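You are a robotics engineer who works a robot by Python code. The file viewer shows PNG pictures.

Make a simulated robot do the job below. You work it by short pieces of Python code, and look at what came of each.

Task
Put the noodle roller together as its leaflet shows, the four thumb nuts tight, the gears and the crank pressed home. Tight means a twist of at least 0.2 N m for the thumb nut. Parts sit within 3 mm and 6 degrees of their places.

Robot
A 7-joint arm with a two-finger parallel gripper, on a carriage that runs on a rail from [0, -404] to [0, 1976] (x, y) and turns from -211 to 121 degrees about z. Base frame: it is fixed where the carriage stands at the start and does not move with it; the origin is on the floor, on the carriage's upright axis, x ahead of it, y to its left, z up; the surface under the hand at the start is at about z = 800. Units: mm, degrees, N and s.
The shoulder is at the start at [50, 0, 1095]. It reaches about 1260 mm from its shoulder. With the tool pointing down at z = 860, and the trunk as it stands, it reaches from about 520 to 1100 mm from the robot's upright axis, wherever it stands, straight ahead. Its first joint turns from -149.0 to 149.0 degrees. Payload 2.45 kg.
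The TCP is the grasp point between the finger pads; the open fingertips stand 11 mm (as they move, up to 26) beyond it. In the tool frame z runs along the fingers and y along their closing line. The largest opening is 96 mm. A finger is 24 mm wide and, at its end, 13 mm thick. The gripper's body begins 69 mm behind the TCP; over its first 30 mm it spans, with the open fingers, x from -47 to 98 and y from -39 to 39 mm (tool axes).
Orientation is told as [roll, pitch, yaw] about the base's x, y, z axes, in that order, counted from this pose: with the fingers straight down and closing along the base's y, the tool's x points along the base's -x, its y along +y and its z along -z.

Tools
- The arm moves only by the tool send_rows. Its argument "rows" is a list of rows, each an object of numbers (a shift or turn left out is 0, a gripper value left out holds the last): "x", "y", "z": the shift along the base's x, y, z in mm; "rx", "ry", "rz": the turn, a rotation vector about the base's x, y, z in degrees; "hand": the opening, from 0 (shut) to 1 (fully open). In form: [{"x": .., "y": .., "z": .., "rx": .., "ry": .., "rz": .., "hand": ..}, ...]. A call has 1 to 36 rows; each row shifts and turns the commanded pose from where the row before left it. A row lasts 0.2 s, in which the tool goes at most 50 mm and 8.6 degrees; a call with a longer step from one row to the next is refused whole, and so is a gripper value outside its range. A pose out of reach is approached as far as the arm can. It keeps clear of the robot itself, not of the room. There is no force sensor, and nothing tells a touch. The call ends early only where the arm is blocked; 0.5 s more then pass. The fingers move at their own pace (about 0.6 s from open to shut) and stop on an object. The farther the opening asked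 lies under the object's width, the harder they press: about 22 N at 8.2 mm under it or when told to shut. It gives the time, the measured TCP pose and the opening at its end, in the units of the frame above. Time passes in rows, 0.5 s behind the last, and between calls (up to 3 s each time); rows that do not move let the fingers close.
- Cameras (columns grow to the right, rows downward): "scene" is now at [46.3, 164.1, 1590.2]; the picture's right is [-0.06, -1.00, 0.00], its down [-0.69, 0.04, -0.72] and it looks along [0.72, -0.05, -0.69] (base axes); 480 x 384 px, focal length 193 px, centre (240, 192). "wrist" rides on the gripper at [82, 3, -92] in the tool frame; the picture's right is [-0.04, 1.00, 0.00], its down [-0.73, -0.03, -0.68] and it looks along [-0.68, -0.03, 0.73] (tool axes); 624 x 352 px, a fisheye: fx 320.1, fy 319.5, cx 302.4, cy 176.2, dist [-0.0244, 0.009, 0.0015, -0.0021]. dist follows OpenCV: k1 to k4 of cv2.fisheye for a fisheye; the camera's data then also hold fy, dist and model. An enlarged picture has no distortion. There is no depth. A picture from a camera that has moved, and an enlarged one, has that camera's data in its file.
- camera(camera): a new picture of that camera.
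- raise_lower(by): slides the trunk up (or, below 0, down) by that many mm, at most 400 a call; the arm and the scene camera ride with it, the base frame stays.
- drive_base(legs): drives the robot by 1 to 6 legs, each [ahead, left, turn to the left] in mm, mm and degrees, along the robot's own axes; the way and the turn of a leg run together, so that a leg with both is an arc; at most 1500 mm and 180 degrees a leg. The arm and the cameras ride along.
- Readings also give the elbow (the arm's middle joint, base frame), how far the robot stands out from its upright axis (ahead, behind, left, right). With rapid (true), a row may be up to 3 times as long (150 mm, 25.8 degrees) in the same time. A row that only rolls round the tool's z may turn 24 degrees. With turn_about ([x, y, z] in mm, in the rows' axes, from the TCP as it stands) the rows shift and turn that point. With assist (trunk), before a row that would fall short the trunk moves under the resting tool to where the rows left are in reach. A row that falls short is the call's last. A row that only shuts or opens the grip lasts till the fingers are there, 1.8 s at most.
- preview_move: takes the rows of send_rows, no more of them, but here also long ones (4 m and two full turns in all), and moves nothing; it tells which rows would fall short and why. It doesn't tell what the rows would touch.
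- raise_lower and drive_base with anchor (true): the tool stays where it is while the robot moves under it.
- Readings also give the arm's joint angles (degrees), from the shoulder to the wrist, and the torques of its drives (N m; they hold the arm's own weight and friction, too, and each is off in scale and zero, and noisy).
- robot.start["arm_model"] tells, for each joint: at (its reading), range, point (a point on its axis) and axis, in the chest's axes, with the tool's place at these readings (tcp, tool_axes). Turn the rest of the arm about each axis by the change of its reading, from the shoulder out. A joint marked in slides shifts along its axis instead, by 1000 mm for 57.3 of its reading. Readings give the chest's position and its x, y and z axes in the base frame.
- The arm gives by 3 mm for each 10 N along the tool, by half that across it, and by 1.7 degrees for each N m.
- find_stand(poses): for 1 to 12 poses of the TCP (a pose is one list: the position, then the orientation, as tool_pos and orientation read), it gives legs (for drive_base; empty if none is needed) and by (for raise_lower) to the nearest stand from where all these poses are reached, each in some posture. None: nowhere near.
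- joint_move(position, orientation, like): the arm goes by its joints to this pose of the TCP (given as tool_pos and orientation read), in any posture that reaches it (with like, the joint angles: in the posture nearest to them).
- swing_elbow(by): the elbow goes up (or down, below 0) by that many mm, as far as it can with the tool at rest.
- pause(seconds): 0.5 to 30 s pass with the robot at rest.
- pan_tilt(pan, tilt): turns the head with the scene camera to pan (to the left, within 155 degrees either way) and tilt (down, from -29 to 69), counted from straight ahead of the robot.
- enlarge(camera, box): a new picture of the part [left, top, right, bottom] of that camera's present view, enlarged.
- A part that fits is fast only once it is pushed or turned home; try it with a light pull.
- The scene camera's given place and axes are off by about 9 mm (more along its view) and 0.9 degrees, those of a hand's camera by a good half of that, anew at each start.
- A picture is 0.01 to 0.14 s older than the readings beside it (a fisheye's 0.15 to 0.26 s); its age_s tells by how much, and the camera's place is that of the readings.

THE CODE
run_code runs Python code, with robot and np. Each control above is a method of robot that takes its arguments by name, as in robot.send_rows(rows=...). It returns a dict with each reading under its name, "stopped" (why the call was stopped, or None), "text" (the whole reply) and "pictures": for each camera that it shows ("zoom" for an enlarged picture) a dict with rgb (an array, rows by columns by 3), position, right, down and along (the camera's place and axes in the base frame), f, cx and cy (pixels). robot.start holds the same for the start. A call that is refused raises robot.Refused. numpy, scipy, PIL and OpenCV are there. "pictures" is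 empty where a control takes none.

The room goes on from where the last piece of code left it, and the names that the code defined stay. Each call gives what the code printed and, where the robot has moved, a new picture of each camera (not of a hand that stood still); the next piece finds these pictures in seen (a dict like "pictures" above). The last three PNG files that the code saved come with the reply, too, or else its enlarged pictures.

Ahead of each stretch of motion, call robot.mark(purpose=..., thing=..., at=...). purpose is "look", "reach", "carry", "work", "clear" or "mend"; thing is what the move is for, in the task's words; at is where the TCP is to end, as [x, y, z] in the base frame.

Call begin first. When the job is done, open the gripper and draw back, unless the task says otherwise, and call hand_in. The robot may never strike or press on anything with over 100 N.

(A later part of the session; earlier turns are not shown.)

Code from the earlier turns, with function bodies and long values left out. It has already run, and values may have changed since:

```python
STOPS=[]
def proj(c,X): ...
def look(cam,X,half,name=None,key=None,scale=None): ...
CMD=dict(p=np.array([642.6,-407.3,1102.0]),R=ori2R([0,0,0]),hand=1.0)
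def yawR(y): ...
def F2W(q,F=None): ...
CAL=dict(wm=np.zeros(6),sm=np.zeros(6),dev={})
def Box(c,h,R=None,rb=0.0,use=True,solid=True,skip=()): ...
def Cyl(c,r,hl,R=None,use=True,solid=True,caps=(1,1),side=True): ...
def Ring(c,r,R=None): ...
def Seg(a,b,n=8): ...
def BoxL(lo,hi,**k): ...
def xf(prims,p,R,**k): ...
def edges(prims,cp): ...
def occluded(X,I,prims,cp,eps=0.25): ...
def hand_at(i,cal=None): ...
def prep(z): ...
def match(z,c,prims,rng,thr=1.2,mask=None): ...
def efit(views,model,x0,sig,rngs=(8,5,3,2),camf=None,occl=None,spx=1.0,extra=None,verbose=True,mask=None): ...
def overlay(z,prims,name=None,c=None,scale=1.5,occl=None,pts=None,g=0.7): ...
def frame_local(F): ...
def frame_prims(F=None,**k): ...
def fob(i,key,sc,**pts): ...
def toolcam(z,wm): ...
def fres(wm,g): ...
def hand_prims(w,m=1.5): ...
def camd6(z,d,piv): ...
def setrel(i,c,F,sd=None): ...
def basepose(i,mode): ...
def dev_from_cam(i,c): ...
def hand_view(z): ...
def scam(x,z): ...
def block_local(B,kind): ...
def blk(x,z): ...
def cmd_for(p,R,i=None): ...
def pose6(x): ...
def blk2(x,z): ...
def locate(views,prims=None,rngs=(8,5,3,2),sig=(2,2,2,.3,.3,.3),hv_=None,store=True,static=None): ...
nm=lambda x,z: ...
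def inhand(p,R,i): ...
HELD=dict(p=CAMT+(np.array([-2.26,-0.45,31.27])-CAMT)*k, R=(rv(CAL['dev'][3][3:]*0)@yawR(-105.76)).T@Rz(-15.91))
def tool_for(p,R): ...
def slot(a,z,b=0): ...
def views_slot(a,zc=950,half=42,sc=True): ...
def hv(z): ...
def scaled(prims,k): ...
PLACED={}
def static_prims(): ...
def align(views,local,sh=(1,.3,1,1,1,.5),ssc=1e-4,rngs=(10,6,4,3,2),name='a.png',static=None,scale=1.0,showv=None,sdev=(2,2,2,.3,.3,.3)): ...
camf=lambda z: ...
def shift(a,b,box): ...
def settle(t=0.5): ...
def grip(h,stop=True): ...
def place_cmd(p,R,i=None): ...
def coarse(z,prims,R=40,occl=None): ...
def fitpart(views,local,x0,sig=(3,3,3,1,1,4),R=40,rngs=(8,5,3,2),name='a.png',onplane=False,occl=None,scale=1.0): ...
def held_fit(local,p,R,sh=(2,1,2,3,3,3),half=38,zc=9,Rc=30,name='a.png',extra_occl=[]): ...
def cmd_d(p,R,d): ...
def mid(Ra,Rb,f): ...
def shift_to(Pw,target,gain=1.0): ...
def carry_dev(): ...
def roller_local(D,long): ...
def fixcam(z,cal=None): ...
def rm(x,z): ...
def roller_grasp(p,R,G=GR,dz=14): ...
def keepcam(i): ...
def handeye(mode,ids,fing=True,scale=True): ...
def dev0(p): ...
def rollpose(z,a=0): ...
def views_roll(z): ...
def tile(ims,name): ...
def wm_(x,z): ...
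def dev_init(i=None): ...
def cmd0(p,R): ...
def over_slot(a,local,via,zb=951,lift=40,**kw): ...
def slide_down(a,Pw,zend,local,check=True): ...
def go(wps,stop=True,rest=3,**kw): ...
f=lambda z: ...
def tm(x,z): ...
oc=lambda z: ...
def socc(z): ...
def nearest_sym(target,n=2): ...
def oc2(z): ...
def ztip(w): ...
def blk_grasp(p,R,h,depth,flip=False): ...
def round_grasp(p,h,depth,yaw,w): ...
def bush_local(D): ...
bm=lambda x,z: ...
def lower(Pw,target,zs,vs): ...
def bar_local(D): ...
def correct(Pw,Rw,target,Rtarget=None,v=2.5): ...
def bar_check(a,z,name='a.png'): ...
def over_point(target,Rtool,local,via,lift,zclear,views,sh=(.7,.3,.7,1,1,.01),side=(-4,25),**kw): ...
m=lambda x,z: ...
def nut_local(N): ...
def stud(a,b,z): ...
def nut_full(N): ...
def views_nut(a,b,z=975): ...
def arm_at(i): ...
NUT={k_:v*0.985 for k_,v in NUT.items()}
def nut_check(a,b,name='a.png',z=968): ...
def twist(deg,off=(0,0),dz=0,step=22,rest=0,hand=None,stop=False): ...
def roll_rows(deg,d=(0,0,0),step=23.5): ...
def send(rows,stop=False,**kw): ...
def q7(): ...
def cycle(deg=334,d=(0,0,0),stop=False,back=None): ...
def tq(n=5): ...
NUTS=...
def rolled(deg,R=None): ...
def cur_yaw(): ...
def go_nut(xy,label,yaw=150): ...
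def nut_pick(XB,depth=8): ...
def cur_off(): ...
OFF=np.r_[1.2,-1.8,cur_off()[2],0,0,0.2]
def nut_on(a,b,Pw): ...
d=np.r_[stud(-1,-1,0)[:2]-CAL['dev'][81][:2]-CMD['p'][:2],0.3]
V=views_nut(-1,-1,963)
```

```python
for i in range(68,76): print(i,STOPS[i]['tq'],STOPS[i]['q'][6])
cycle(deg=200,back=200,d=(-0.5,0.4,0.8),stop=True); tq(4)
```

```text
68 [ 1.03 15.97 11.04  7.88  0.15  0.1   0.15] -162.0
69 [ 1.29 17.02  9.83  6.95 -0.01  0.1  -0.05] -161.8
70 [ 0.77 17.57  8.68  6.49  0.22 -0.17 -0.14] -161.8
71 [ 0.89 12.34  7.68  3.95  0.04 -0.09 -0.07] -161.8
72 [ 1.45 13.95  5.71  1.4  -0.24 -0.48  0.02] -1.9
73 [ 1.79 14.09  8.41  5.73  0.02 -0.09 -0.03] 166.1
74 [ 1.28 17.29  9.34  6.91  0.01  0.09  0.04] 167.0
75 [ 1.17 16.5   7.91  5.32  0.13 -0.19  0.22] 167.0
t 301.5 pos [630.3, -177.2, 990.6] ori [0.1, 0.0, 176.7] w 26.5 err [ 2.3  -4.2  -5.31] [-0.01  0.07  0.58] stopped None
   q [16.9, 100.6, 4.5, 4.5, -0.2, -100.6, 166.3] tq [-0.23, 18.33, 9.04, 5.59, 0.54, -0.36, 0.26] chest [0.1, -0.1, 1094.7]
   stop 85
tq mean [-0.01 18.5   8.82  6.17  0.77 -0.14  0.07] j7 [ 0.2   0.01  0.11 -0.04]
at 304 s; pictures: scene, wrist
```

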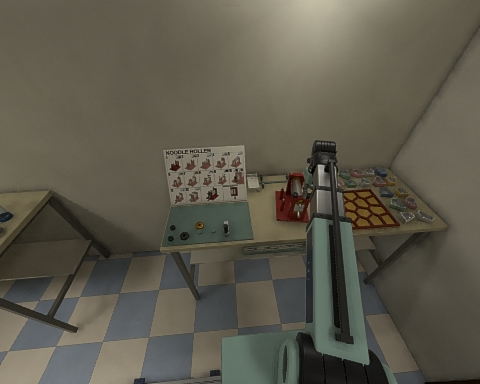

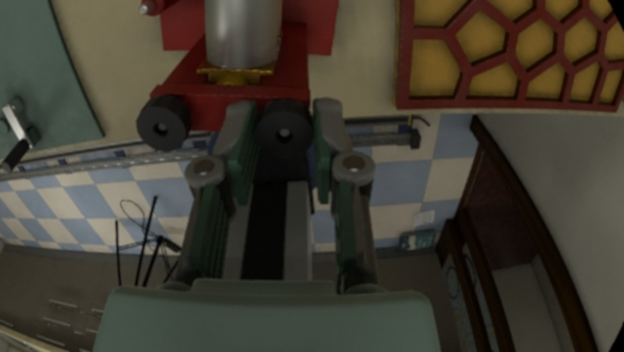

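```python
carry_dev()
HELD['p']=np.array([-0.3,-0.4,26.5])
V=views_nut(-1,-1,963); Pw,Rw,k=align(V,nut_full(NUT),sh=(1.5,.5,1.5,.3,.3,.01),showv=[V[0],V[2]],rngs=(20,12,8,4,2),name='a.png')
r=robot.pause(seconds=0.5); print(r['joint angles'] if 'joint angles' in r else r.keys())
print(PLACED.keys() if hasattr(PLACED,'keys') else len(PLACED))
```

```text
fit (stop,n,med px) [(85, 238, 0.97), (85, 602, 0.44), (85, 622, 0.93)]
dev [ 0.61 -2.28 -6.11 -0.17  0.01  0.24] [0.13 0.06 0.17 0.06 0.07 0.06] 
held d [ 0.76 -0.16  0.7  -0.08  0.05  0.  ] [0.14 0.06 0.17 0.27 0.25 0.01] scale 1.0 0.0001 scn [ 0.08 -0.07 -0.12]
in hand [ 0.46 -0.56 27.2 ] | in frame [-82.68 -28.94 962.6 ] rot [  -0.02    0.26 -173.14]
[16.9, 100.6, 4.5, 4.5, -0.2, -100.6, 166.6]
dict_keys(['lowN', 'lowF', 'roll1', 'midN', 'midF', 'roll2', 'topF', 'topN', 'bushF', 'bushN', 'barF', 'barN', 'nutNL'])
at 304 s; pictures: scene, wrist, a.png
```

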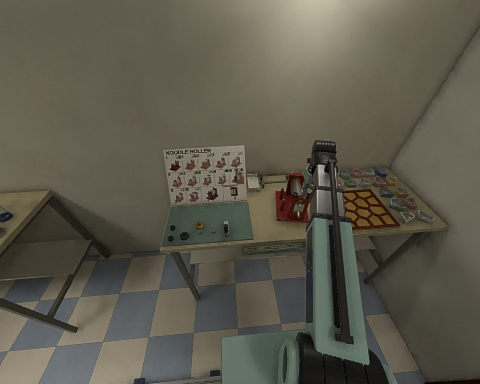

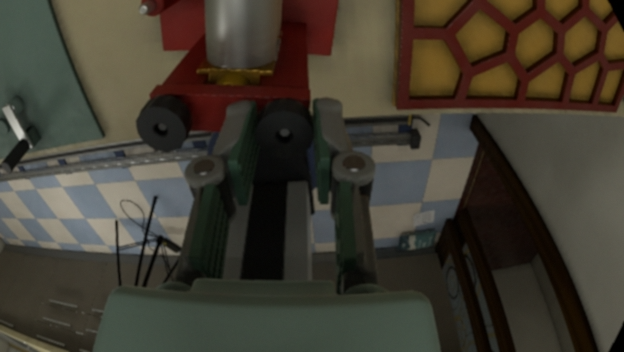

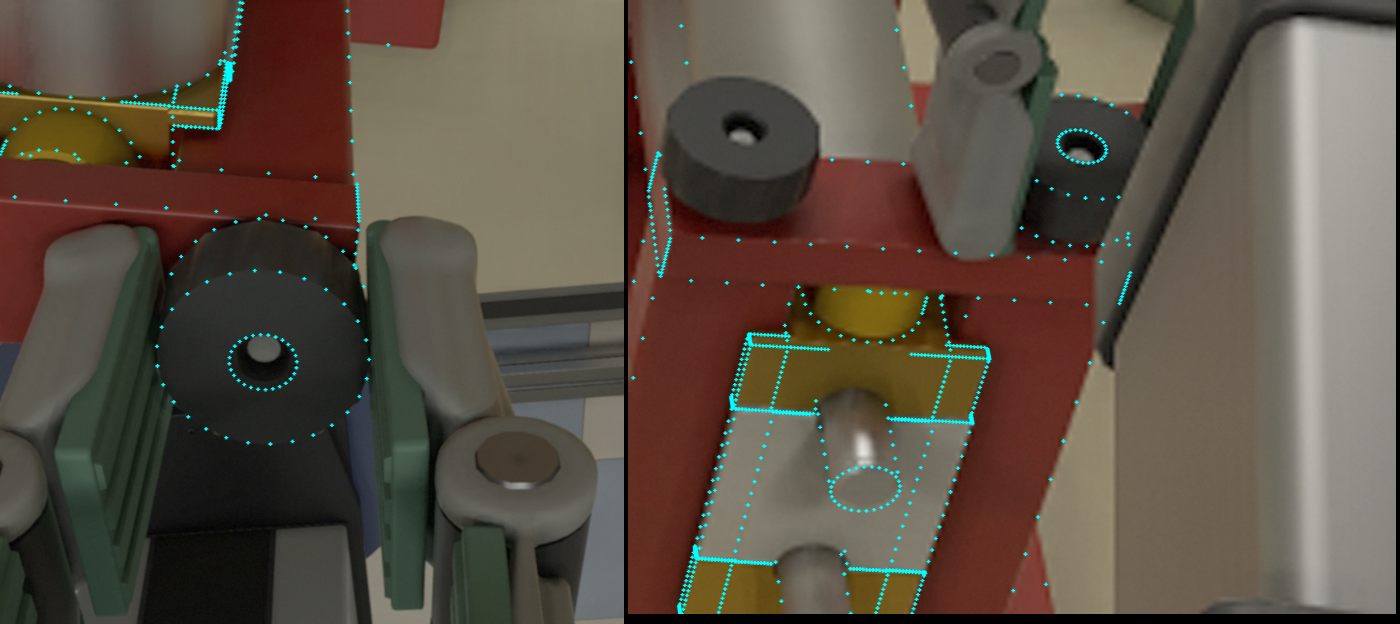

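```python
print(PLACED['nutNL']); print(NUTS)
PLACED['nutNR']=xf(nut_full(NUT),stud(-1,-1,962.5),np.eye(3))
print(PLACED['nutNR'])
```

```text
[{'t': 'cyl', 'c': array([ 639.96, -117.82,  968.31]), 'r': 12.95275, 'hl': 5.91, 'R': array([[1., 0., 0.],
       [0., 1., 0.],
       [0., 0., 1.]]), 'use': False, 'solid': True, 'caps': (0, 1), 'side': False}, {'t': 'ring', 'c': array([ 639.96, -117.82,  974.22]), 'r': 4.12715, 'R': array([[1., 0., 0.],
       [0., 1., 0.],
       [0., 0., 1.]]), 'use': False, 'solid': False}]
{'C': array([625.14, 268.09, 818.3 ]), 'A': array([627.84, 466.93, 818.3 ]), 'B': array([567.58, 464.73, 818.3 ])}
[{'t': 'cyl', 'c': array([ 629.34, -175.14,  968.41]), 'r': 12.95275, 'hl': 5.91, 'R': array([[1., 0., 0.],
       [0., 1., 0.],
       [0., 0., 1.]]), 'use': True, 'solid': True, 'caps': (0.3, 1), 'side': False}, {'t': 'ring', 'c': array([ 629.34, -175.14,  974.32]), 'r': 4.12715, 'R': array([[1., 0., 0.],
       [0., 1., 0.],
       [0., 0., 1.]]), 'use': True, 'solid': False}]
at 304 s; pictures: none, as the robot has not moved
```

```python
for p_ in PLACED['nutNR']: p_['use']=False
robot.mark(purpose='clear',thing='thumb nut 2',at=[float(v) for v in CMD['p']+[0,0,24]])
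grip(38/96,stop=False)
OFF=np.r_[2.0,0.3,-1.5,0,0,0.2] if False else OFF
print(OFF, CAL['dev'][76]-dev0(STOPS[76]['cmd']), CAL['dev'][78]-dev0(STOPS[78]['cmd']))
OFF=CAL['dev'][76]-dev0(STOPS[76]['cmd']); OFF[3:]=0
XB=go_nut(NUTS['A'],'thumb nut 3')
```

```text
t 304.8 pos [629.8, -176.0, 992.9] ori [0.1, -0.1, 176.1] w 37.7 err [ 1.8  -3.   -3.01] [-0.    0.17 -0.02] stopped None
   q [16.8, 100.6, 4.5, 4.5, -0.2, -100.7, 167.1] tq [2.38, 16.51, 10.19, 7.18, 0.08, -0.02, -0.1] chest [-0.1, 0.2, 1094.7]
[ 1.2  -1.8  -2.03  0.    0.    0.2 ] [ 0.61 -2.35 -2.89  0.13 -0.1   0.22] [ 1.92 -2.92 -1.99  0.15 -0.31  0.11]
refused 24 row 1 steps farther than a row can; nothing moved
t 311.7 pos [625.8, 463.2, 872.2] ori [0.0, 0.3, 150.2] w 39.7 err [ 1.06 -4.11 -3.43] [-0.06 -0.2   0.18] stopped None
   q [-39.0, 89.5, 8.0, 8.0, -0.3, -89.5, -111.3] tq [1.24, 21.65, 1.84, 0.68, 0.05, 0.02, -0.02] chest [-0.1, 0.2, 1094.7]
   stop 86 cam in tool [ 80.2    2.97 -91.98] [-0.6797, -0.0264, 0.7331]
fit (stop,n,med px) [(86, 56, 0.11)]
part [627.17 467.07 806.91   0.     0.     0.  ] +- [0.13 0.11 0.29 0.01 0.01 0.01]
at 312 s; pictures: scene, wrist, a.png
```

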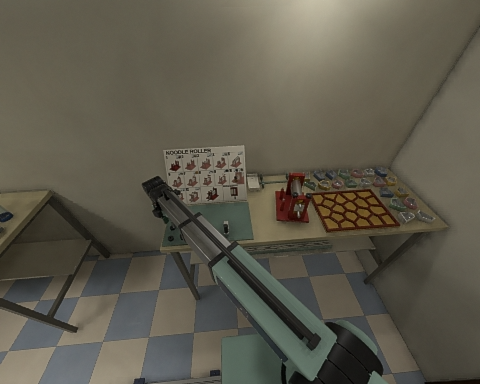

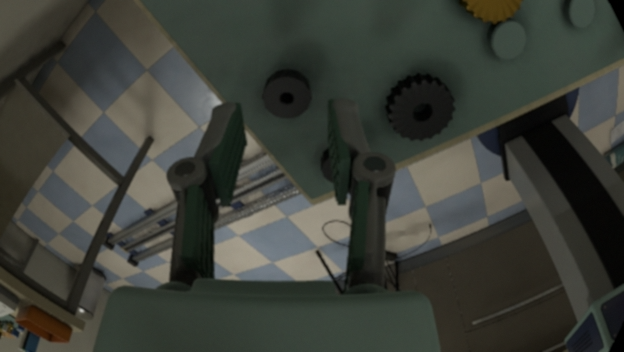

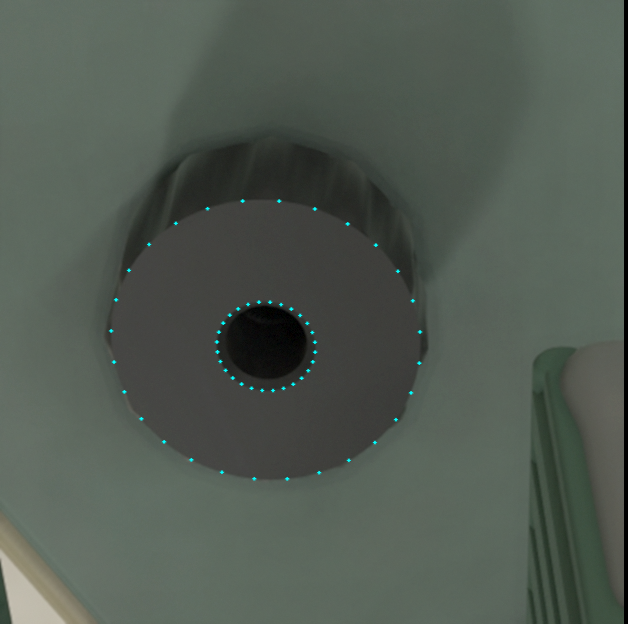

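```python
g1=look('wrist',[570,402,812],34,None,'gearK'); g2=look('wrist',[627,338,812],34,None,'gearB'); g3=look('scene',F2W([-60,10,900]),120,None,'frame')
g4=look('scene',[598,370,812],70,None,'gear'); g5=look('scene',[595,207,840],70,None,'crank')
tile([g['rgb'] for g in (g1,g3)],'c.png')
nut_pick(XB)
g6=look('wrist',[570,402,812],34,None,'gearK')
```

```text
[624.24 468.43 841.03]
t 313.0 pos [624.0, 464.9, 838.1] ori [0.0, 0.3, 150.2] w 39.7 err [-0.24 -3.53 -2.93] [-0.06 -0.2   0.18] stopped None
   q [-39.1, 86.9, 8.0, 8.0, -0.3, -86.9, -111.2] tq [1.86, 21.3, 0.85, -0.77, 0.06, 0.02, -0.15] chest [-0.1, 0.2, 1094.7]
t 314.0 pos [624.1, 464.9, 838.0] ori [0.0, 0.3, 150.2] w 26.0 err [-0.14 -3.53 -3.03] [-0.06 -0.2   0.18] stopped None
   q [-39.0, 86.8, 8.0, 8.0, -0.3, -86.8, -111.2] tq [2.03, 20.95, -1.84, -1.07, 0.12, 0.0, -0.07] chest [-0.1, 0.2, 1094.7]
   stop 87
fit (stop,n,med px) [(87, 51, 0.41)]
in hand [ 0.31 -0.71 28.85] turn [-0.2  -0.06  0.  ] +- [0.27 0.07 0.34 0.27 0.26 0.01]
at 314 s; pictures: scene, wrist, c.png, b.png
```

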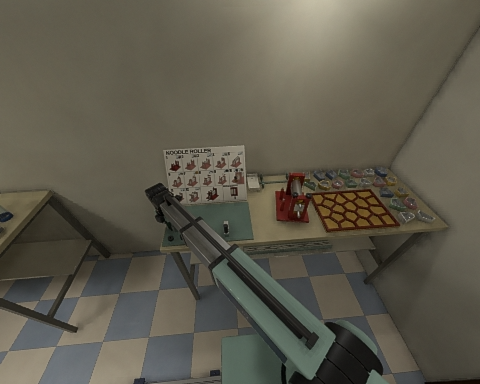

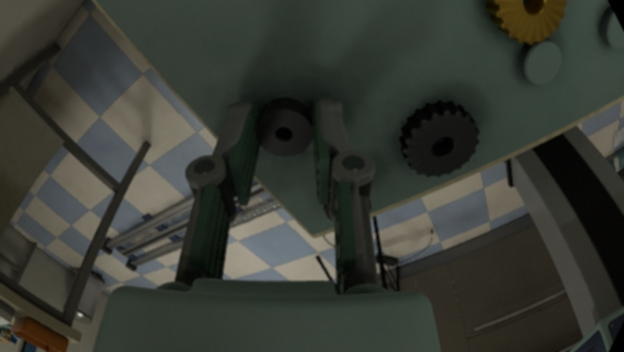

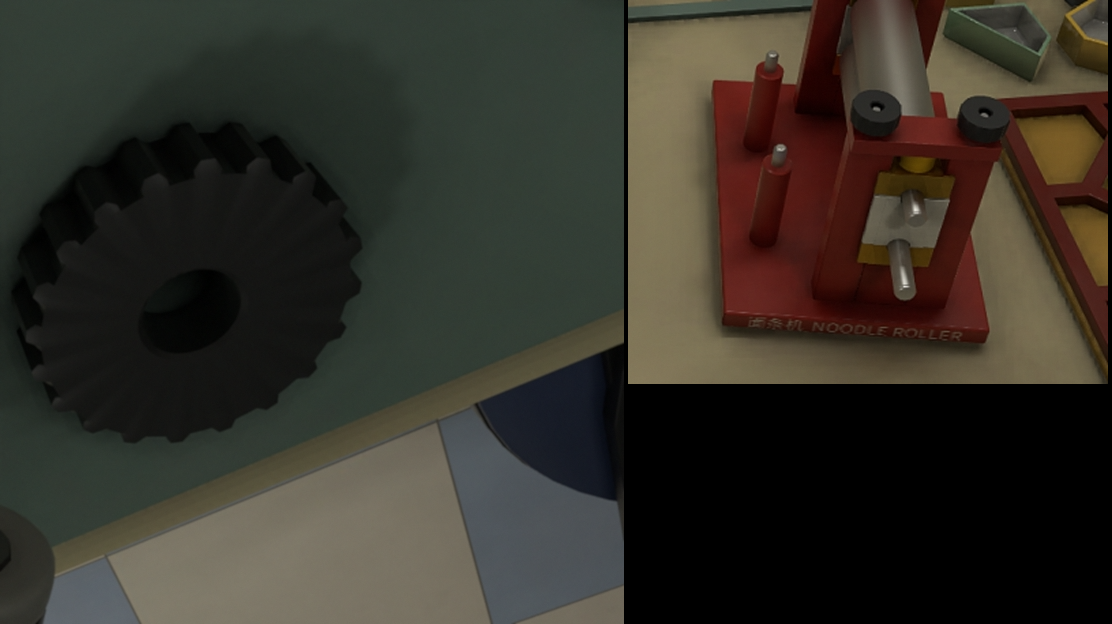

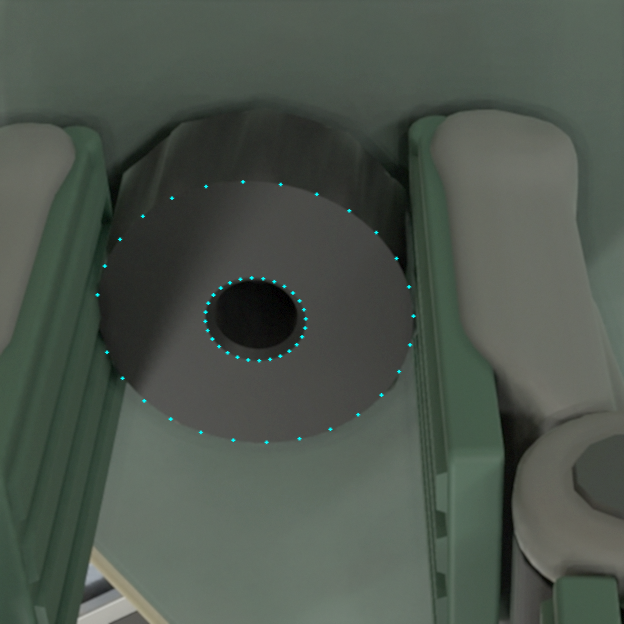

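```python
OFF=np.r_[1.2,-2.5,-2.5,0,0,0.2]
robot.mark(purpose='carry',thing='thumb nut 3',at=[float(v) for v in stud(1,1,964.6+29)])
Pw,Rw,k=over_point(stud(1,1,981),yawR(156),nut_full(NUT),[(650,380,-40,0.2),(730,110,4,0.6)],55,996,lambda:views_nut(1,1),sh=(.3,.3,.3,.3,.3,.01),side=(-8,25))
print(Pw-stud(1,1,971.2))
```

```text
t 319.1 pos [801.4, -149.0, 1011.1] ori [0.1, 0.1, 156.1] w 26.0 err [ 1.43 -2.1  -3.12] [-0.04  0.01  0.08] stopped None
   q [11.2, 99.8, 9.1, 9.1, -0.2, -99.7, -167.3] tq [0.88, 21.97, 8.62, 6.48, 0.2, -0.03, -0.14] chest [-0.1, 0.2, 1094.7]
   stop 88 cam in tool [ 81.96   2.85 -91.55] [-0.6779, -0.0279, 0.7346]
fit (stop,n,med px) [(88, 420, 0.58), (88, 1078, 0.64), (88, 316, 0.85)]
dev [ 1.78 -1.8  -5.82 -0.1  -0.04 -0.17] [0.05 0.05 0.08 0.03 0.02 0.02] 
held d [-0.02  0.05  0.08 -0.14  0.03 -0.  ] [0.09 0.06 0.11 0.26 0.25 0.01] scale 1.0 0.0001 scn [-0.01  0.03  0.01]
in hand [ 0.29 -0.66 28.93] | in frame [ 82.78  28.75 979.47] rot [  0.28   0.2  166.35]
[ 0.27 -0.46  8.27]
at 319 s; pictures: scene, wrist, a.png
```

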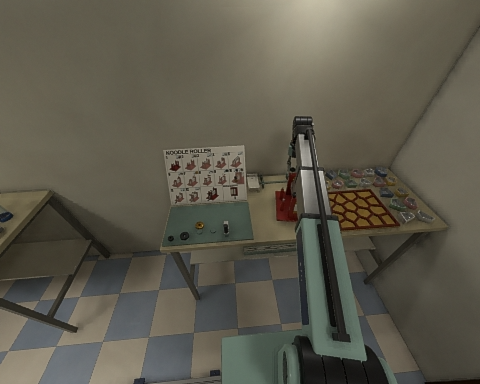

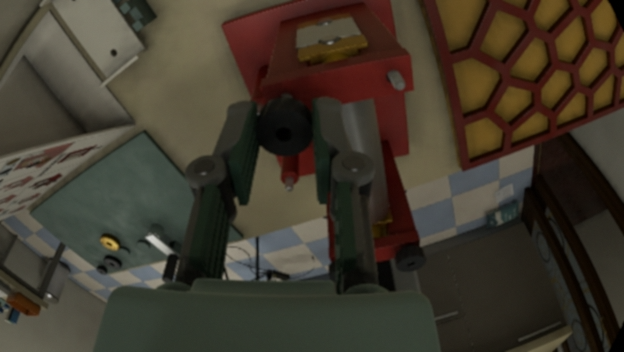

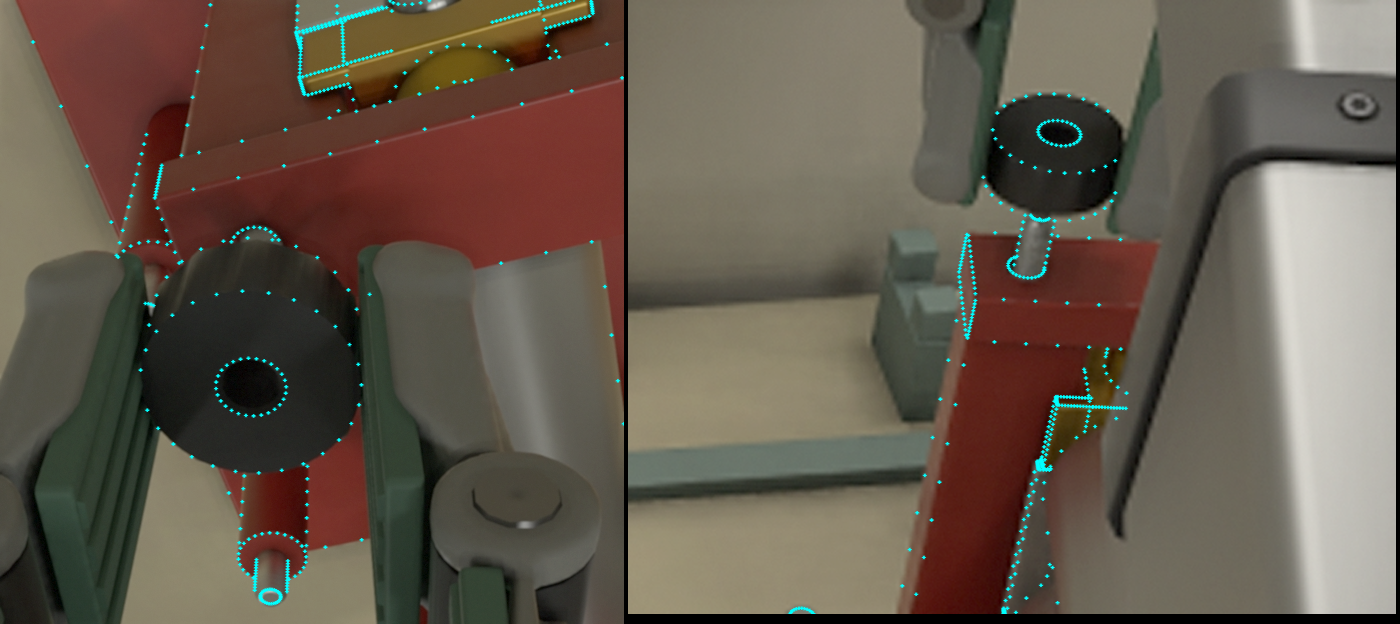

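```python
e=Pw[:2]-stud(1,1,0)[:2]
lower(Pw,Pw[:2]-0.7*e,[976,974,971,967,964.6],[2.5,1.2,1.5,2.5,1.5]); Pw=nut_check(1,1,z=966)
t1=look('wrist',[920,40,820],90,None,'tray')
```

```text
t 322.0 pos [802.3, -150.1, 997.1] ori [0.0, 0.1, 156.1] w 26.0 err [ 2.52 -3.52 -2.25] [ 0.05 -0.03  0.08] stopped None
   q [11.3, 98.8, 9.0, 9.0, 0.0, -98.6, -167.4] tq [3.48, 19.21, 6.76, 4.63, -0.67, -0.02, -0.16] chest [-0.3, 0.5, 1094.7]
   stop 89 cam in tool [ 78.02   1.92 -92.56] [-0.6782, -0.0297, 0.7342]
fit (stop,n,med px) [(89, 478, 0.78), (89, 1048, 0.57), (89, 342, 0.96)]
dev [ 1.73 -1.89 -4.33  0.1  -0.16 -0.13] [0.05 0.04 0.09 0.03 0.03 0.02] 
held d [ 0.15  0.1   0.07  0.03  0.08 -0.  ] [0.09 0.06 0.11 0.26 0.25 0.01] scale 1.0 0.0001 scn [-0.01  0.01  0.02]
in hand [ 0.44 -0.56 29.  ] | in frame [ 82.67  28.91 966.02] rot [  0.01   0.31 166.38]
nut - stud tip [ 0.24 -0.24 -5.22]
at 322 s; pictures: scene, wrist, a.png
```

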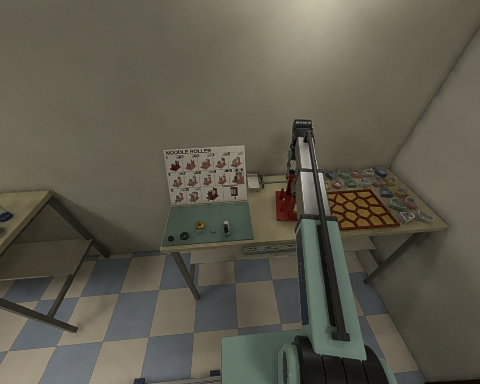

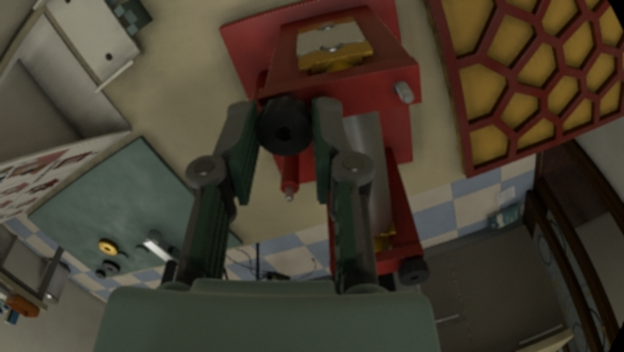

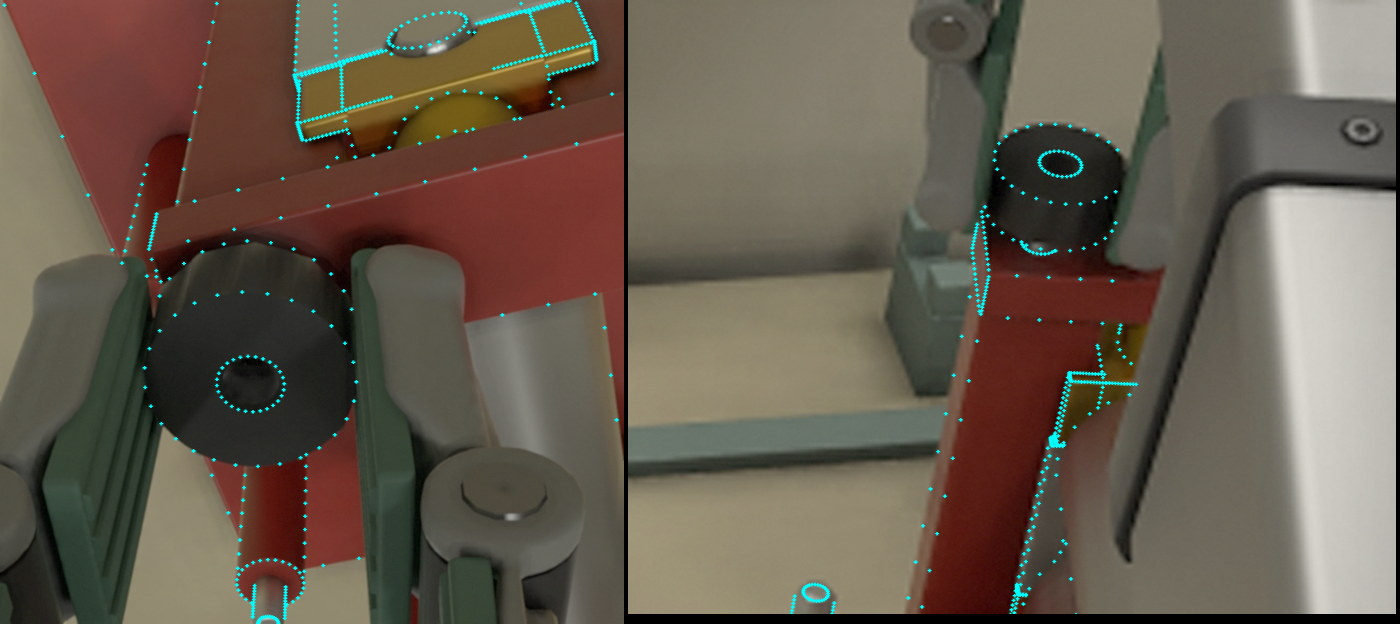

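```python
robot.mark(purpose='work',thing='thumb nut 3',at=[float(v) for v in CMD['p']+[0,0,-4]])
twist(-334,off=(0.4,-0.1),dz=-0.3,step=21,rest=0,stop=False)
cycle(d=(0,0,0.5)); cycle(); cycle(stop=True); tq(1)
carry_dev(); HELD['p']=np.array([0.,-0.5,28.5])
def nut_meas(a,b,z=963):
    V=views_nut(a,b,z); Pw,Rw,k=align(V,nut_full(NUT),sh=(1.5,.5,1.5,.3,.3,.01),showv=[V[0],V[2]],rngs=(20,12,8,4,2),name='a.png'); return Pw
Pw=nut_meas(1,1)
```

```text
t 326.0 pos [801.7, -149.3, 996.7] ori [-0.1, -0.1, -177.9] w 26.0 err [ 1.91 -2.53 -2.35] [0.19 0.16 0.08] stopped None
   q [11.3, 98.7, 9.0, 9.0, 0.1, -98.8, 166.7] tq [2.38, 20.65, 6.5, 3.9, -0.13, -0.21, 0.09] chest [-0.2, 0.3, 1094.7]
t 334.5 pos [802.2, -150.0, 994.7] ori [0.0, 0.0, -178.4] w 26.5 err [ 2.41 -3.23 -3.92] [ 0.09  0.06 -0.12] stopped None
   q [11.3, 98.6, 9.0, 9.0, 0.0, -98.7, 167.1] tq [3.61, 20.18, 6.91, 4.96, -0.3, -0.18, -0.15] chest [-0.2, 0.4, 1094.7]
t 343.2 pos [801.1, -150.0, 992.5] ori [0.2, 0.2, -178.3] w 27.0 err [ 1.31 -3.23 -5.19] [-0.1  -0.15 -0.12] stopped None
   q [11.2, 98.5, 9.0, 9.0, -0.2, -98.4, 167.2] tq [1.88, 20.31, 9.36, 7.25, -0.05, 0.82, 0.04] chest [-0.4, 0.3, 1094.7]
t 351.7 pos [801.8, -149.9, 990.3] ori [0.2, -0.1, -178.0] w 26.3 err [ 2.01 -3.13 -6.46] [-0.11  0.15 -0.02] stopped None
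   q [11.2, 98.4, 9.0, 9.0, -0.2, -98.4, 166.8] tq [0.89, 19.14, 6.71, 4.04, 0.08, -0.17, -0.09] chest [-0.2, 0.2, 1094.7]
   stop 90
tq mean [ 2.32 19.46  5.18  4.43  0.1  -0.28  0.05] j7 [0.05]
fit (stop,n,med px) [(90, 631, 0.73), (90, 1357, 0.6), (90, 318, 0.79)]
dev [ 2.14 -1.7  -7.47 -0.12  0.11 -0.31] [0.06 0.05 0.09 0.03 0.03 0.02] 
held d [ 0.63  0.04 -1.94  0.01  0.23  0.  ] [0.11 0.06 0.13 0.27 0.26 0.01] scale 1.0 0.0001 scn [-0.11  0.02  0.09]
in hand [ 0.64 -0.46 26.56] | in frame [ 82.93  29.02 962.74] rot [   0.31    0.28 -167.79]
at 352 s; pictures: scene, wrist, a.png
```

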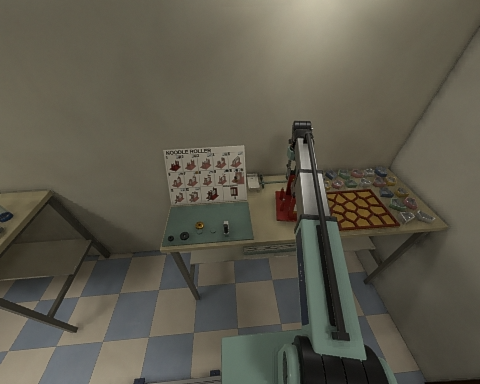

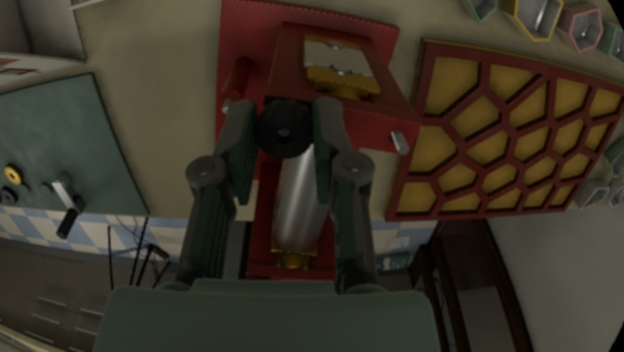

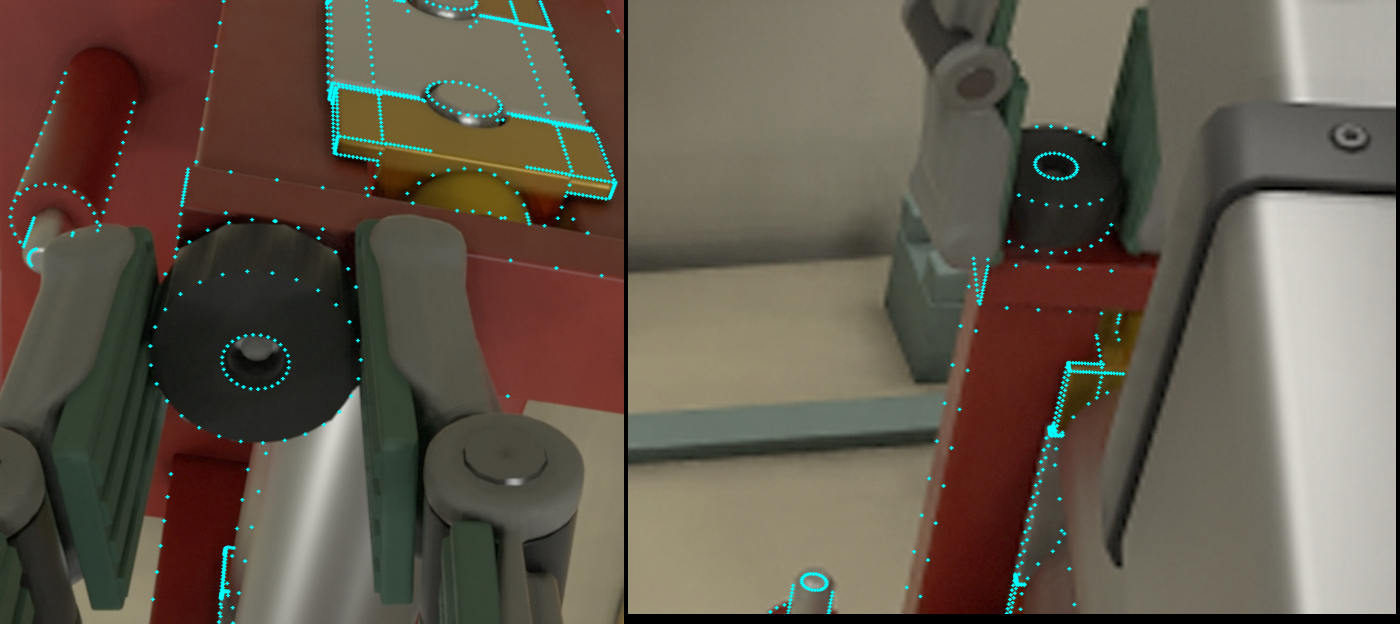

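```python
cycle(deg=250,back=250,d=(0,0,1.2),stop=True); tq(2)
carry_dev(); Pw=nut_meas(1,1)
```

```text
t 359.0 pos [801.7, -149.9, 990.1] ori [0.1, -0.1, -177.7] w 26.8 err [ 1.91 -3.13 -7.17] [-0.01  0.16  0.28] stopped None
   q [11.2, 98.4, 9.0, 9.0, -0.1, -98.5, 166.5] tq [0.88, 22.0, 7.41, 5.53, -0.06, 0.11, 0.13] chest [-0.1, 0.2, 1094.7]
   stop 91
tq mean [ 1.52 21.77  7.72  5.32  0.04  0.08  0.08] j7 [0.08 0.08]
fit (stop,n,med px) [(91, 612, 0.86), (91, 1346, 0.59), (91, 308, 0.73)]
dev [ 1.86 -1.54 -8.54 -0.    0.14  0.02] [0.06 0.04 0.09 0.03 0.03 0.02] 
held d [ 0.37  0.04 -0.24 -0.    0.21 -0.  ] [0.11 0.06 0.13 0.28 0.26 0.01] scale 1.0 0.0001 scn [-0.13  0.03  0.11]
in hand [ 1.   -0.42 26.32] | in frame [ 82.97  29.22 962.42] rot [   0.2     0.47 -167.46]
at 360 s; pictures: scene, wrist, a.png
```

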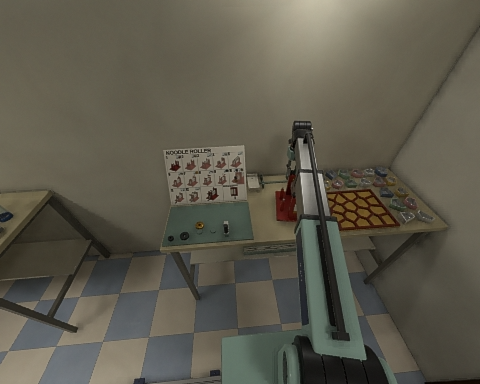

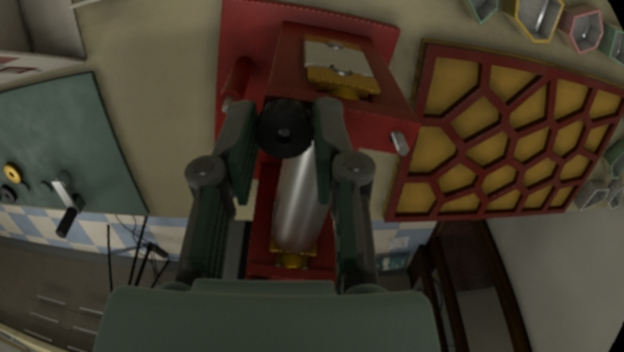

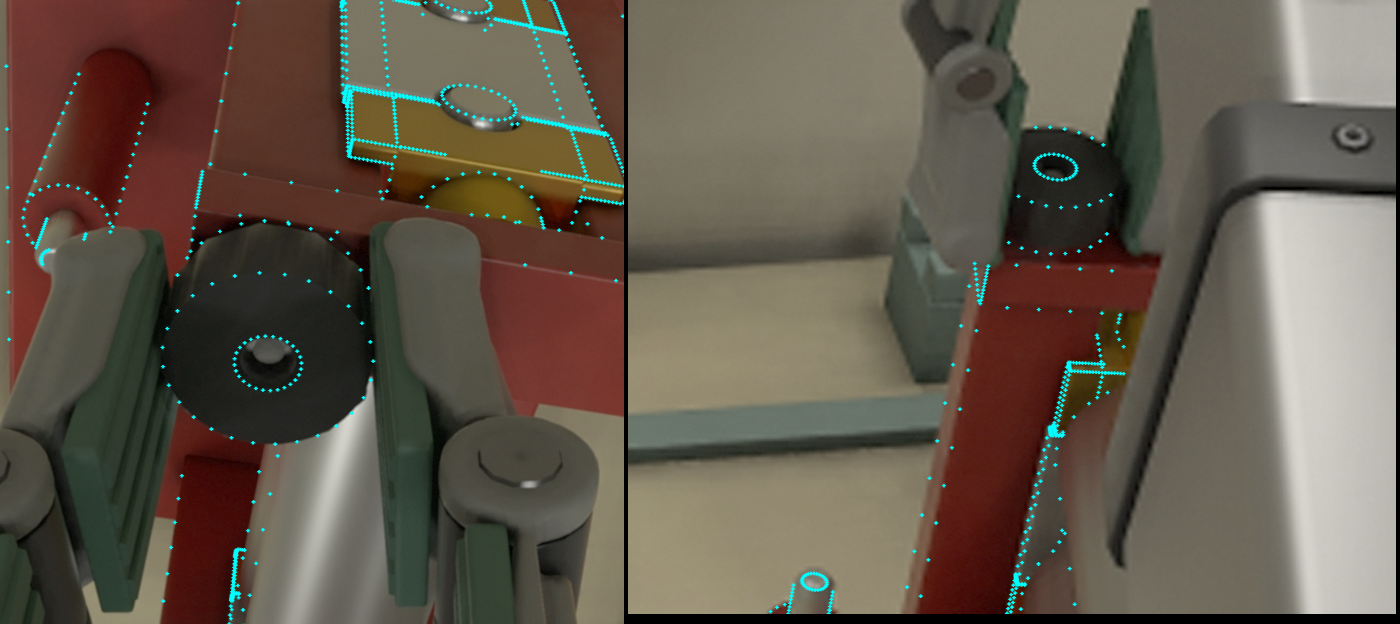

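```python
r=cycle(deg=90,back=90,d=(0.3,0,0.8),stop=False)
for i in range(3):
    r=robot.pause(seconds=0.5); print(r['joint angles'][6],r['joint torques'][6])
```

```text
t 364.7 pos [801.9, -149.9, 990.2] ori [0.2, 0.2, -177.8] w 26.6 err [ 1.81 -3.13 -7.62] [-0.1  -0.15  0.18] stopped None
   q [11.2, 98.4, 9.0, 9.0, -0.1, -98.1, 166.5] tq [1.63, 25.27, 7.6, 6.45, -0.36, 0.2, 0.08] chest [0.2, 0.2, 1094.7]
166.6 0.17
166.6 0.07
166.6 0.15
at 366 s; pictures: scene, wrist
```

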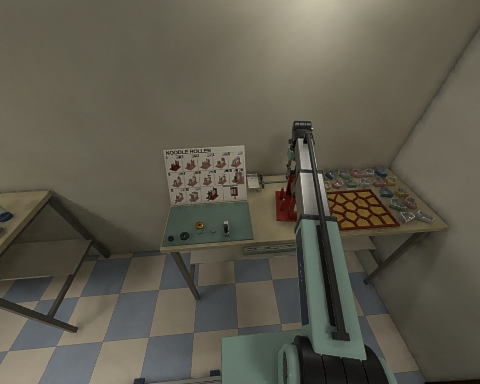

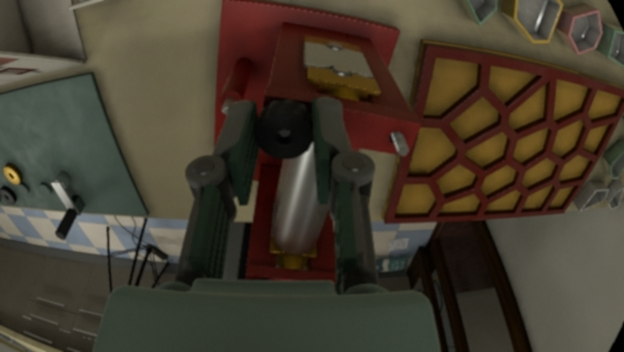

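```python
settle(0.5); carry_dev(); Pw=nut_meas(1,1)
def boost(im,g=0.5,lo=10,hi=110):
    return (np.clip((im.astype(float)-lo)/(hi-lo),0,1)**g*255).astype(np.uint8)
tile([boost(STOPS[i]['pics']['w1']['rgb'])[150:500,90:440] for i in (90,91,92)],'b.png')
```

```text
t 366.8 pos [801.9, -149.9, 990.1] ori [0.2, 0.2, -177.9] w 26.6 err [ 1.81 -3.13 -7.72] [-0.1  -0.15  0.08] stopped None
   q [11.2, 98.4, 9.0, 9.0, -0.2, -98.2, 166.6] tq [2.16, 26.23, 10.23, 8.0, 0.1, 0.49, 0.03] chest [0.2, 0.2, 1094.7]
   stop 92
fit (stop,n,med px) [(92, 624, 0.8), (92, 1332, 0.62), (92, 313, 0.82)]
dev [ 1.95 -1.46 -9.06 -0.24 -0.1  -0.09] [0.06 0.04 0.09 0.03 0.03 0.02] 
held d [-0.34  0.02  0.12 -0.    0.14 -0.  ] [0.11 0.06 0.13 0.27 0.26 0.01] scale 1.0 0.0001 scn [-0.14  0.03  0.12]
in hand [ 0.67 -0.4  26.44] | in frame [ 83.14  29.19 962.32] rot [   0.44    0.84 -167.56]
at 367 s; pictures: scene, wrist, a.png, b.png
```

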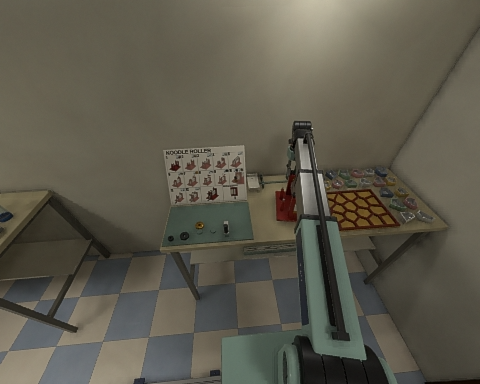

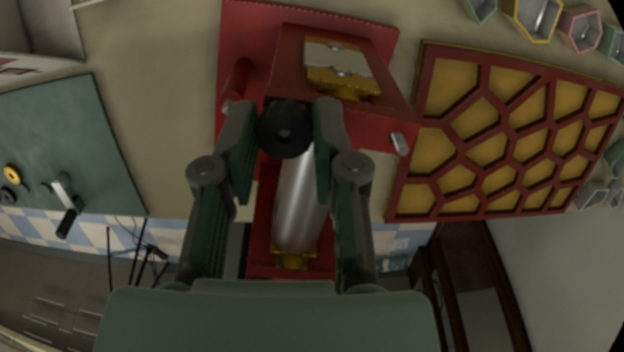

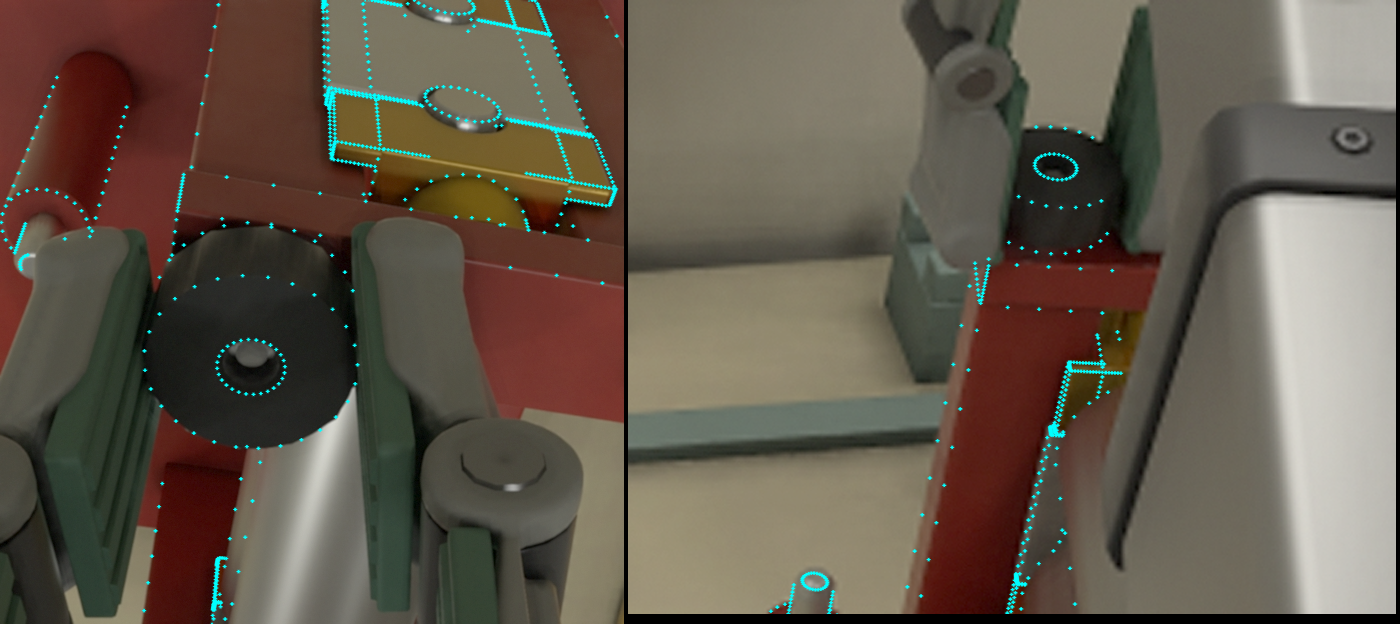

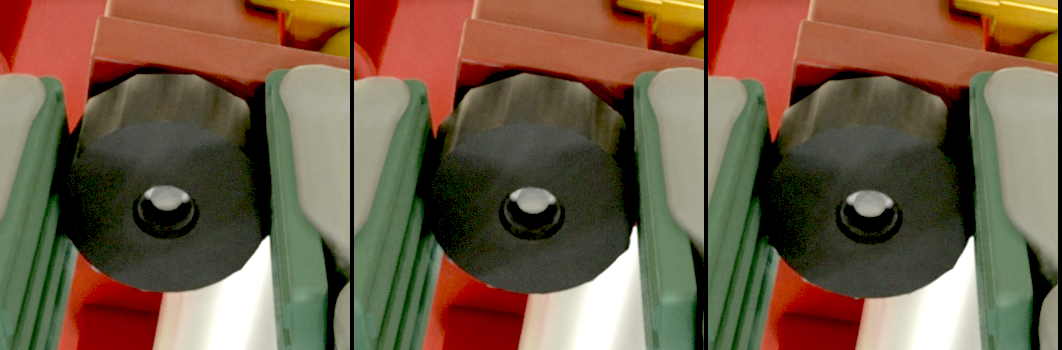

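```python
import cv2
def unwrap(i,c,key='w1'):
    z=STOPS[i]['pics'][key]; cam=fixcam(z); im=z['rgb']
    th=np.radians(np.linspace(-75,75,600)); hs=np.linspace(0.5,11.3,90)
    T,H=np.meshgrid(th,hs); P=np.stack([c[0]+13.1*np.cos(T),c[1]+13.1*np.sin(-T),c[2]+H],-1).reshape(-1,3)
    uv=proj(cam,P).reshape(90,600,2).astype(np.float32)
    return cv2.remap(im,uv[...,0],uv[...,1],cv2.INTER_CUBIC)
U=[unwrap(90,F2W([82.93,29.02,962.74])),unwrap(91,F2W([82.97,29.22,962.42])),unwrap(92,F2W([83.14,29.19,962.32]))]
from PIL import Image
Image.fromarray(np.vstack([np.vstack([boost(u,1,15,75),np.zeros((6,600,3),np.uint8)]) for u in U])).resize((1200,576)).save('b.png')
```

```text
at 367 s; pictures: b.png
```

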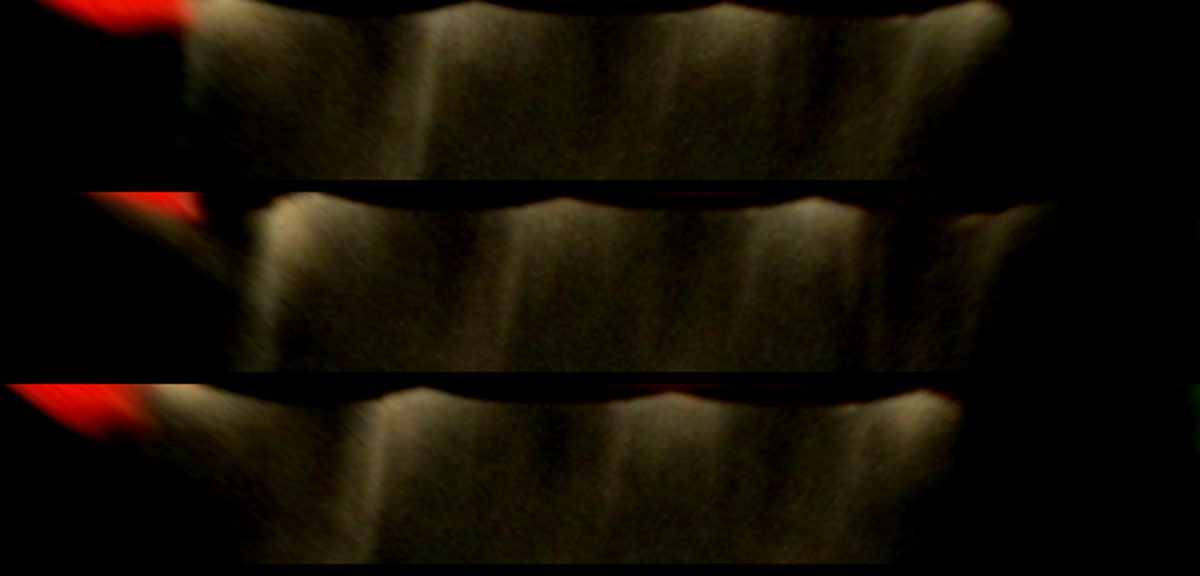

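```python
ax=-CMD['R'][:,2]
rows=[dict(zip(('rx','ry','rz'),[float(v) for v in ax*-1.0])) for _ in range(3)]
r=send(rows)
for i in range(4):
    r=robot.pause(seconds=0.5); print(r['joint angles'][6],r['joint torques'][6],r['gripper_width'])
```

```text
t 367.8 pos [801.8, -149.9, 990.0] ori [0.0, 0.2, 179.5] w 26.6 err [ 1.71 -3.13 -7.82] [ 0.09 -0.14  0.48] stopped None
   q [11.3, 98.4, 9.0, 9.0, 0.0, -98.3, 169.2] tq [4.06, 23.86, 10.56, 7.86, -0.48, 0.5, 0.22] chest [0.0, 0.4, 1094.7]
169.4 0.26 26.6
169.5 0.16 26.6
169.6 0.16 26.6
169.6 0.1 26.6
at 370 s; pictures: scene, wrist
```

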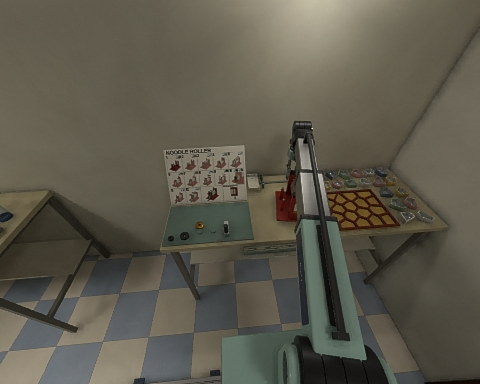

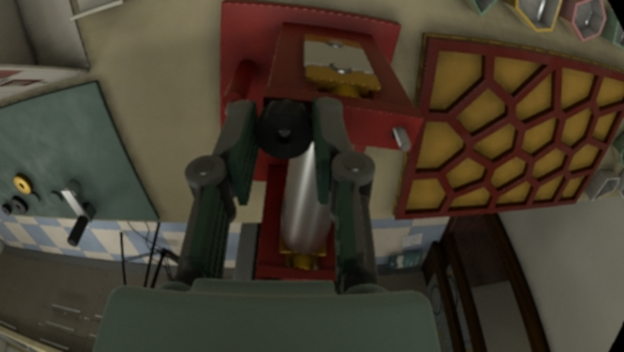

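```python
settle(0.5); carry_dev(); Pw=nut_meas(1,1)
U=U+[unwrap(93,Pw)]
Image.fromarray(np.vstack([np.vstack([boost(u,1,15,75),np.zeros((6,600,3),np.uint8)]) for u in U[2:]])).resize((1200,384)).save('b.png')
```

```text
t 370.3 pos [801.8, -149.9, 990.0] ori [0.0, 0.1, 179.1] w 26.6 err [ 1.71 -3.13 -7.82] [ 0.09 -0.04  0.08] stopped None
   q [11.3, 98.4, 9.0, 9.0, 0.0, -98.3, 169.6] tq [3.21, 24.05, 10.17, 7.54, -0.63, 0.55, 0.11] chest [0.1, 0.4, 1094.7]
   stop 93
fit (stop,n,med px) [(93, 609, 0.83), (93, 1304, 0.57), (93, 293, 0.86)]
dev [ 1.75 -1.46 -9.28 -0.06 -0.01 -0.12] [0.06 0.04 0.09 0.03 0.03 0.02] 
held d [ 0.09 -0.03 -0.1  -0.05  0.17 -0.  ] [0.11 0.06 0.12 0.27 0.25 0.01] scale 1.0 0.0001 scn [-0.1   0.03  0.09]
in hand [ 0.75 -0.44 26.34] | in frame [ 83.    29.24 962.2 ] rot [   0.31    0.94 -170.6 ]
at 370 s; pictures: scene, wrist, a.png, b.png
```

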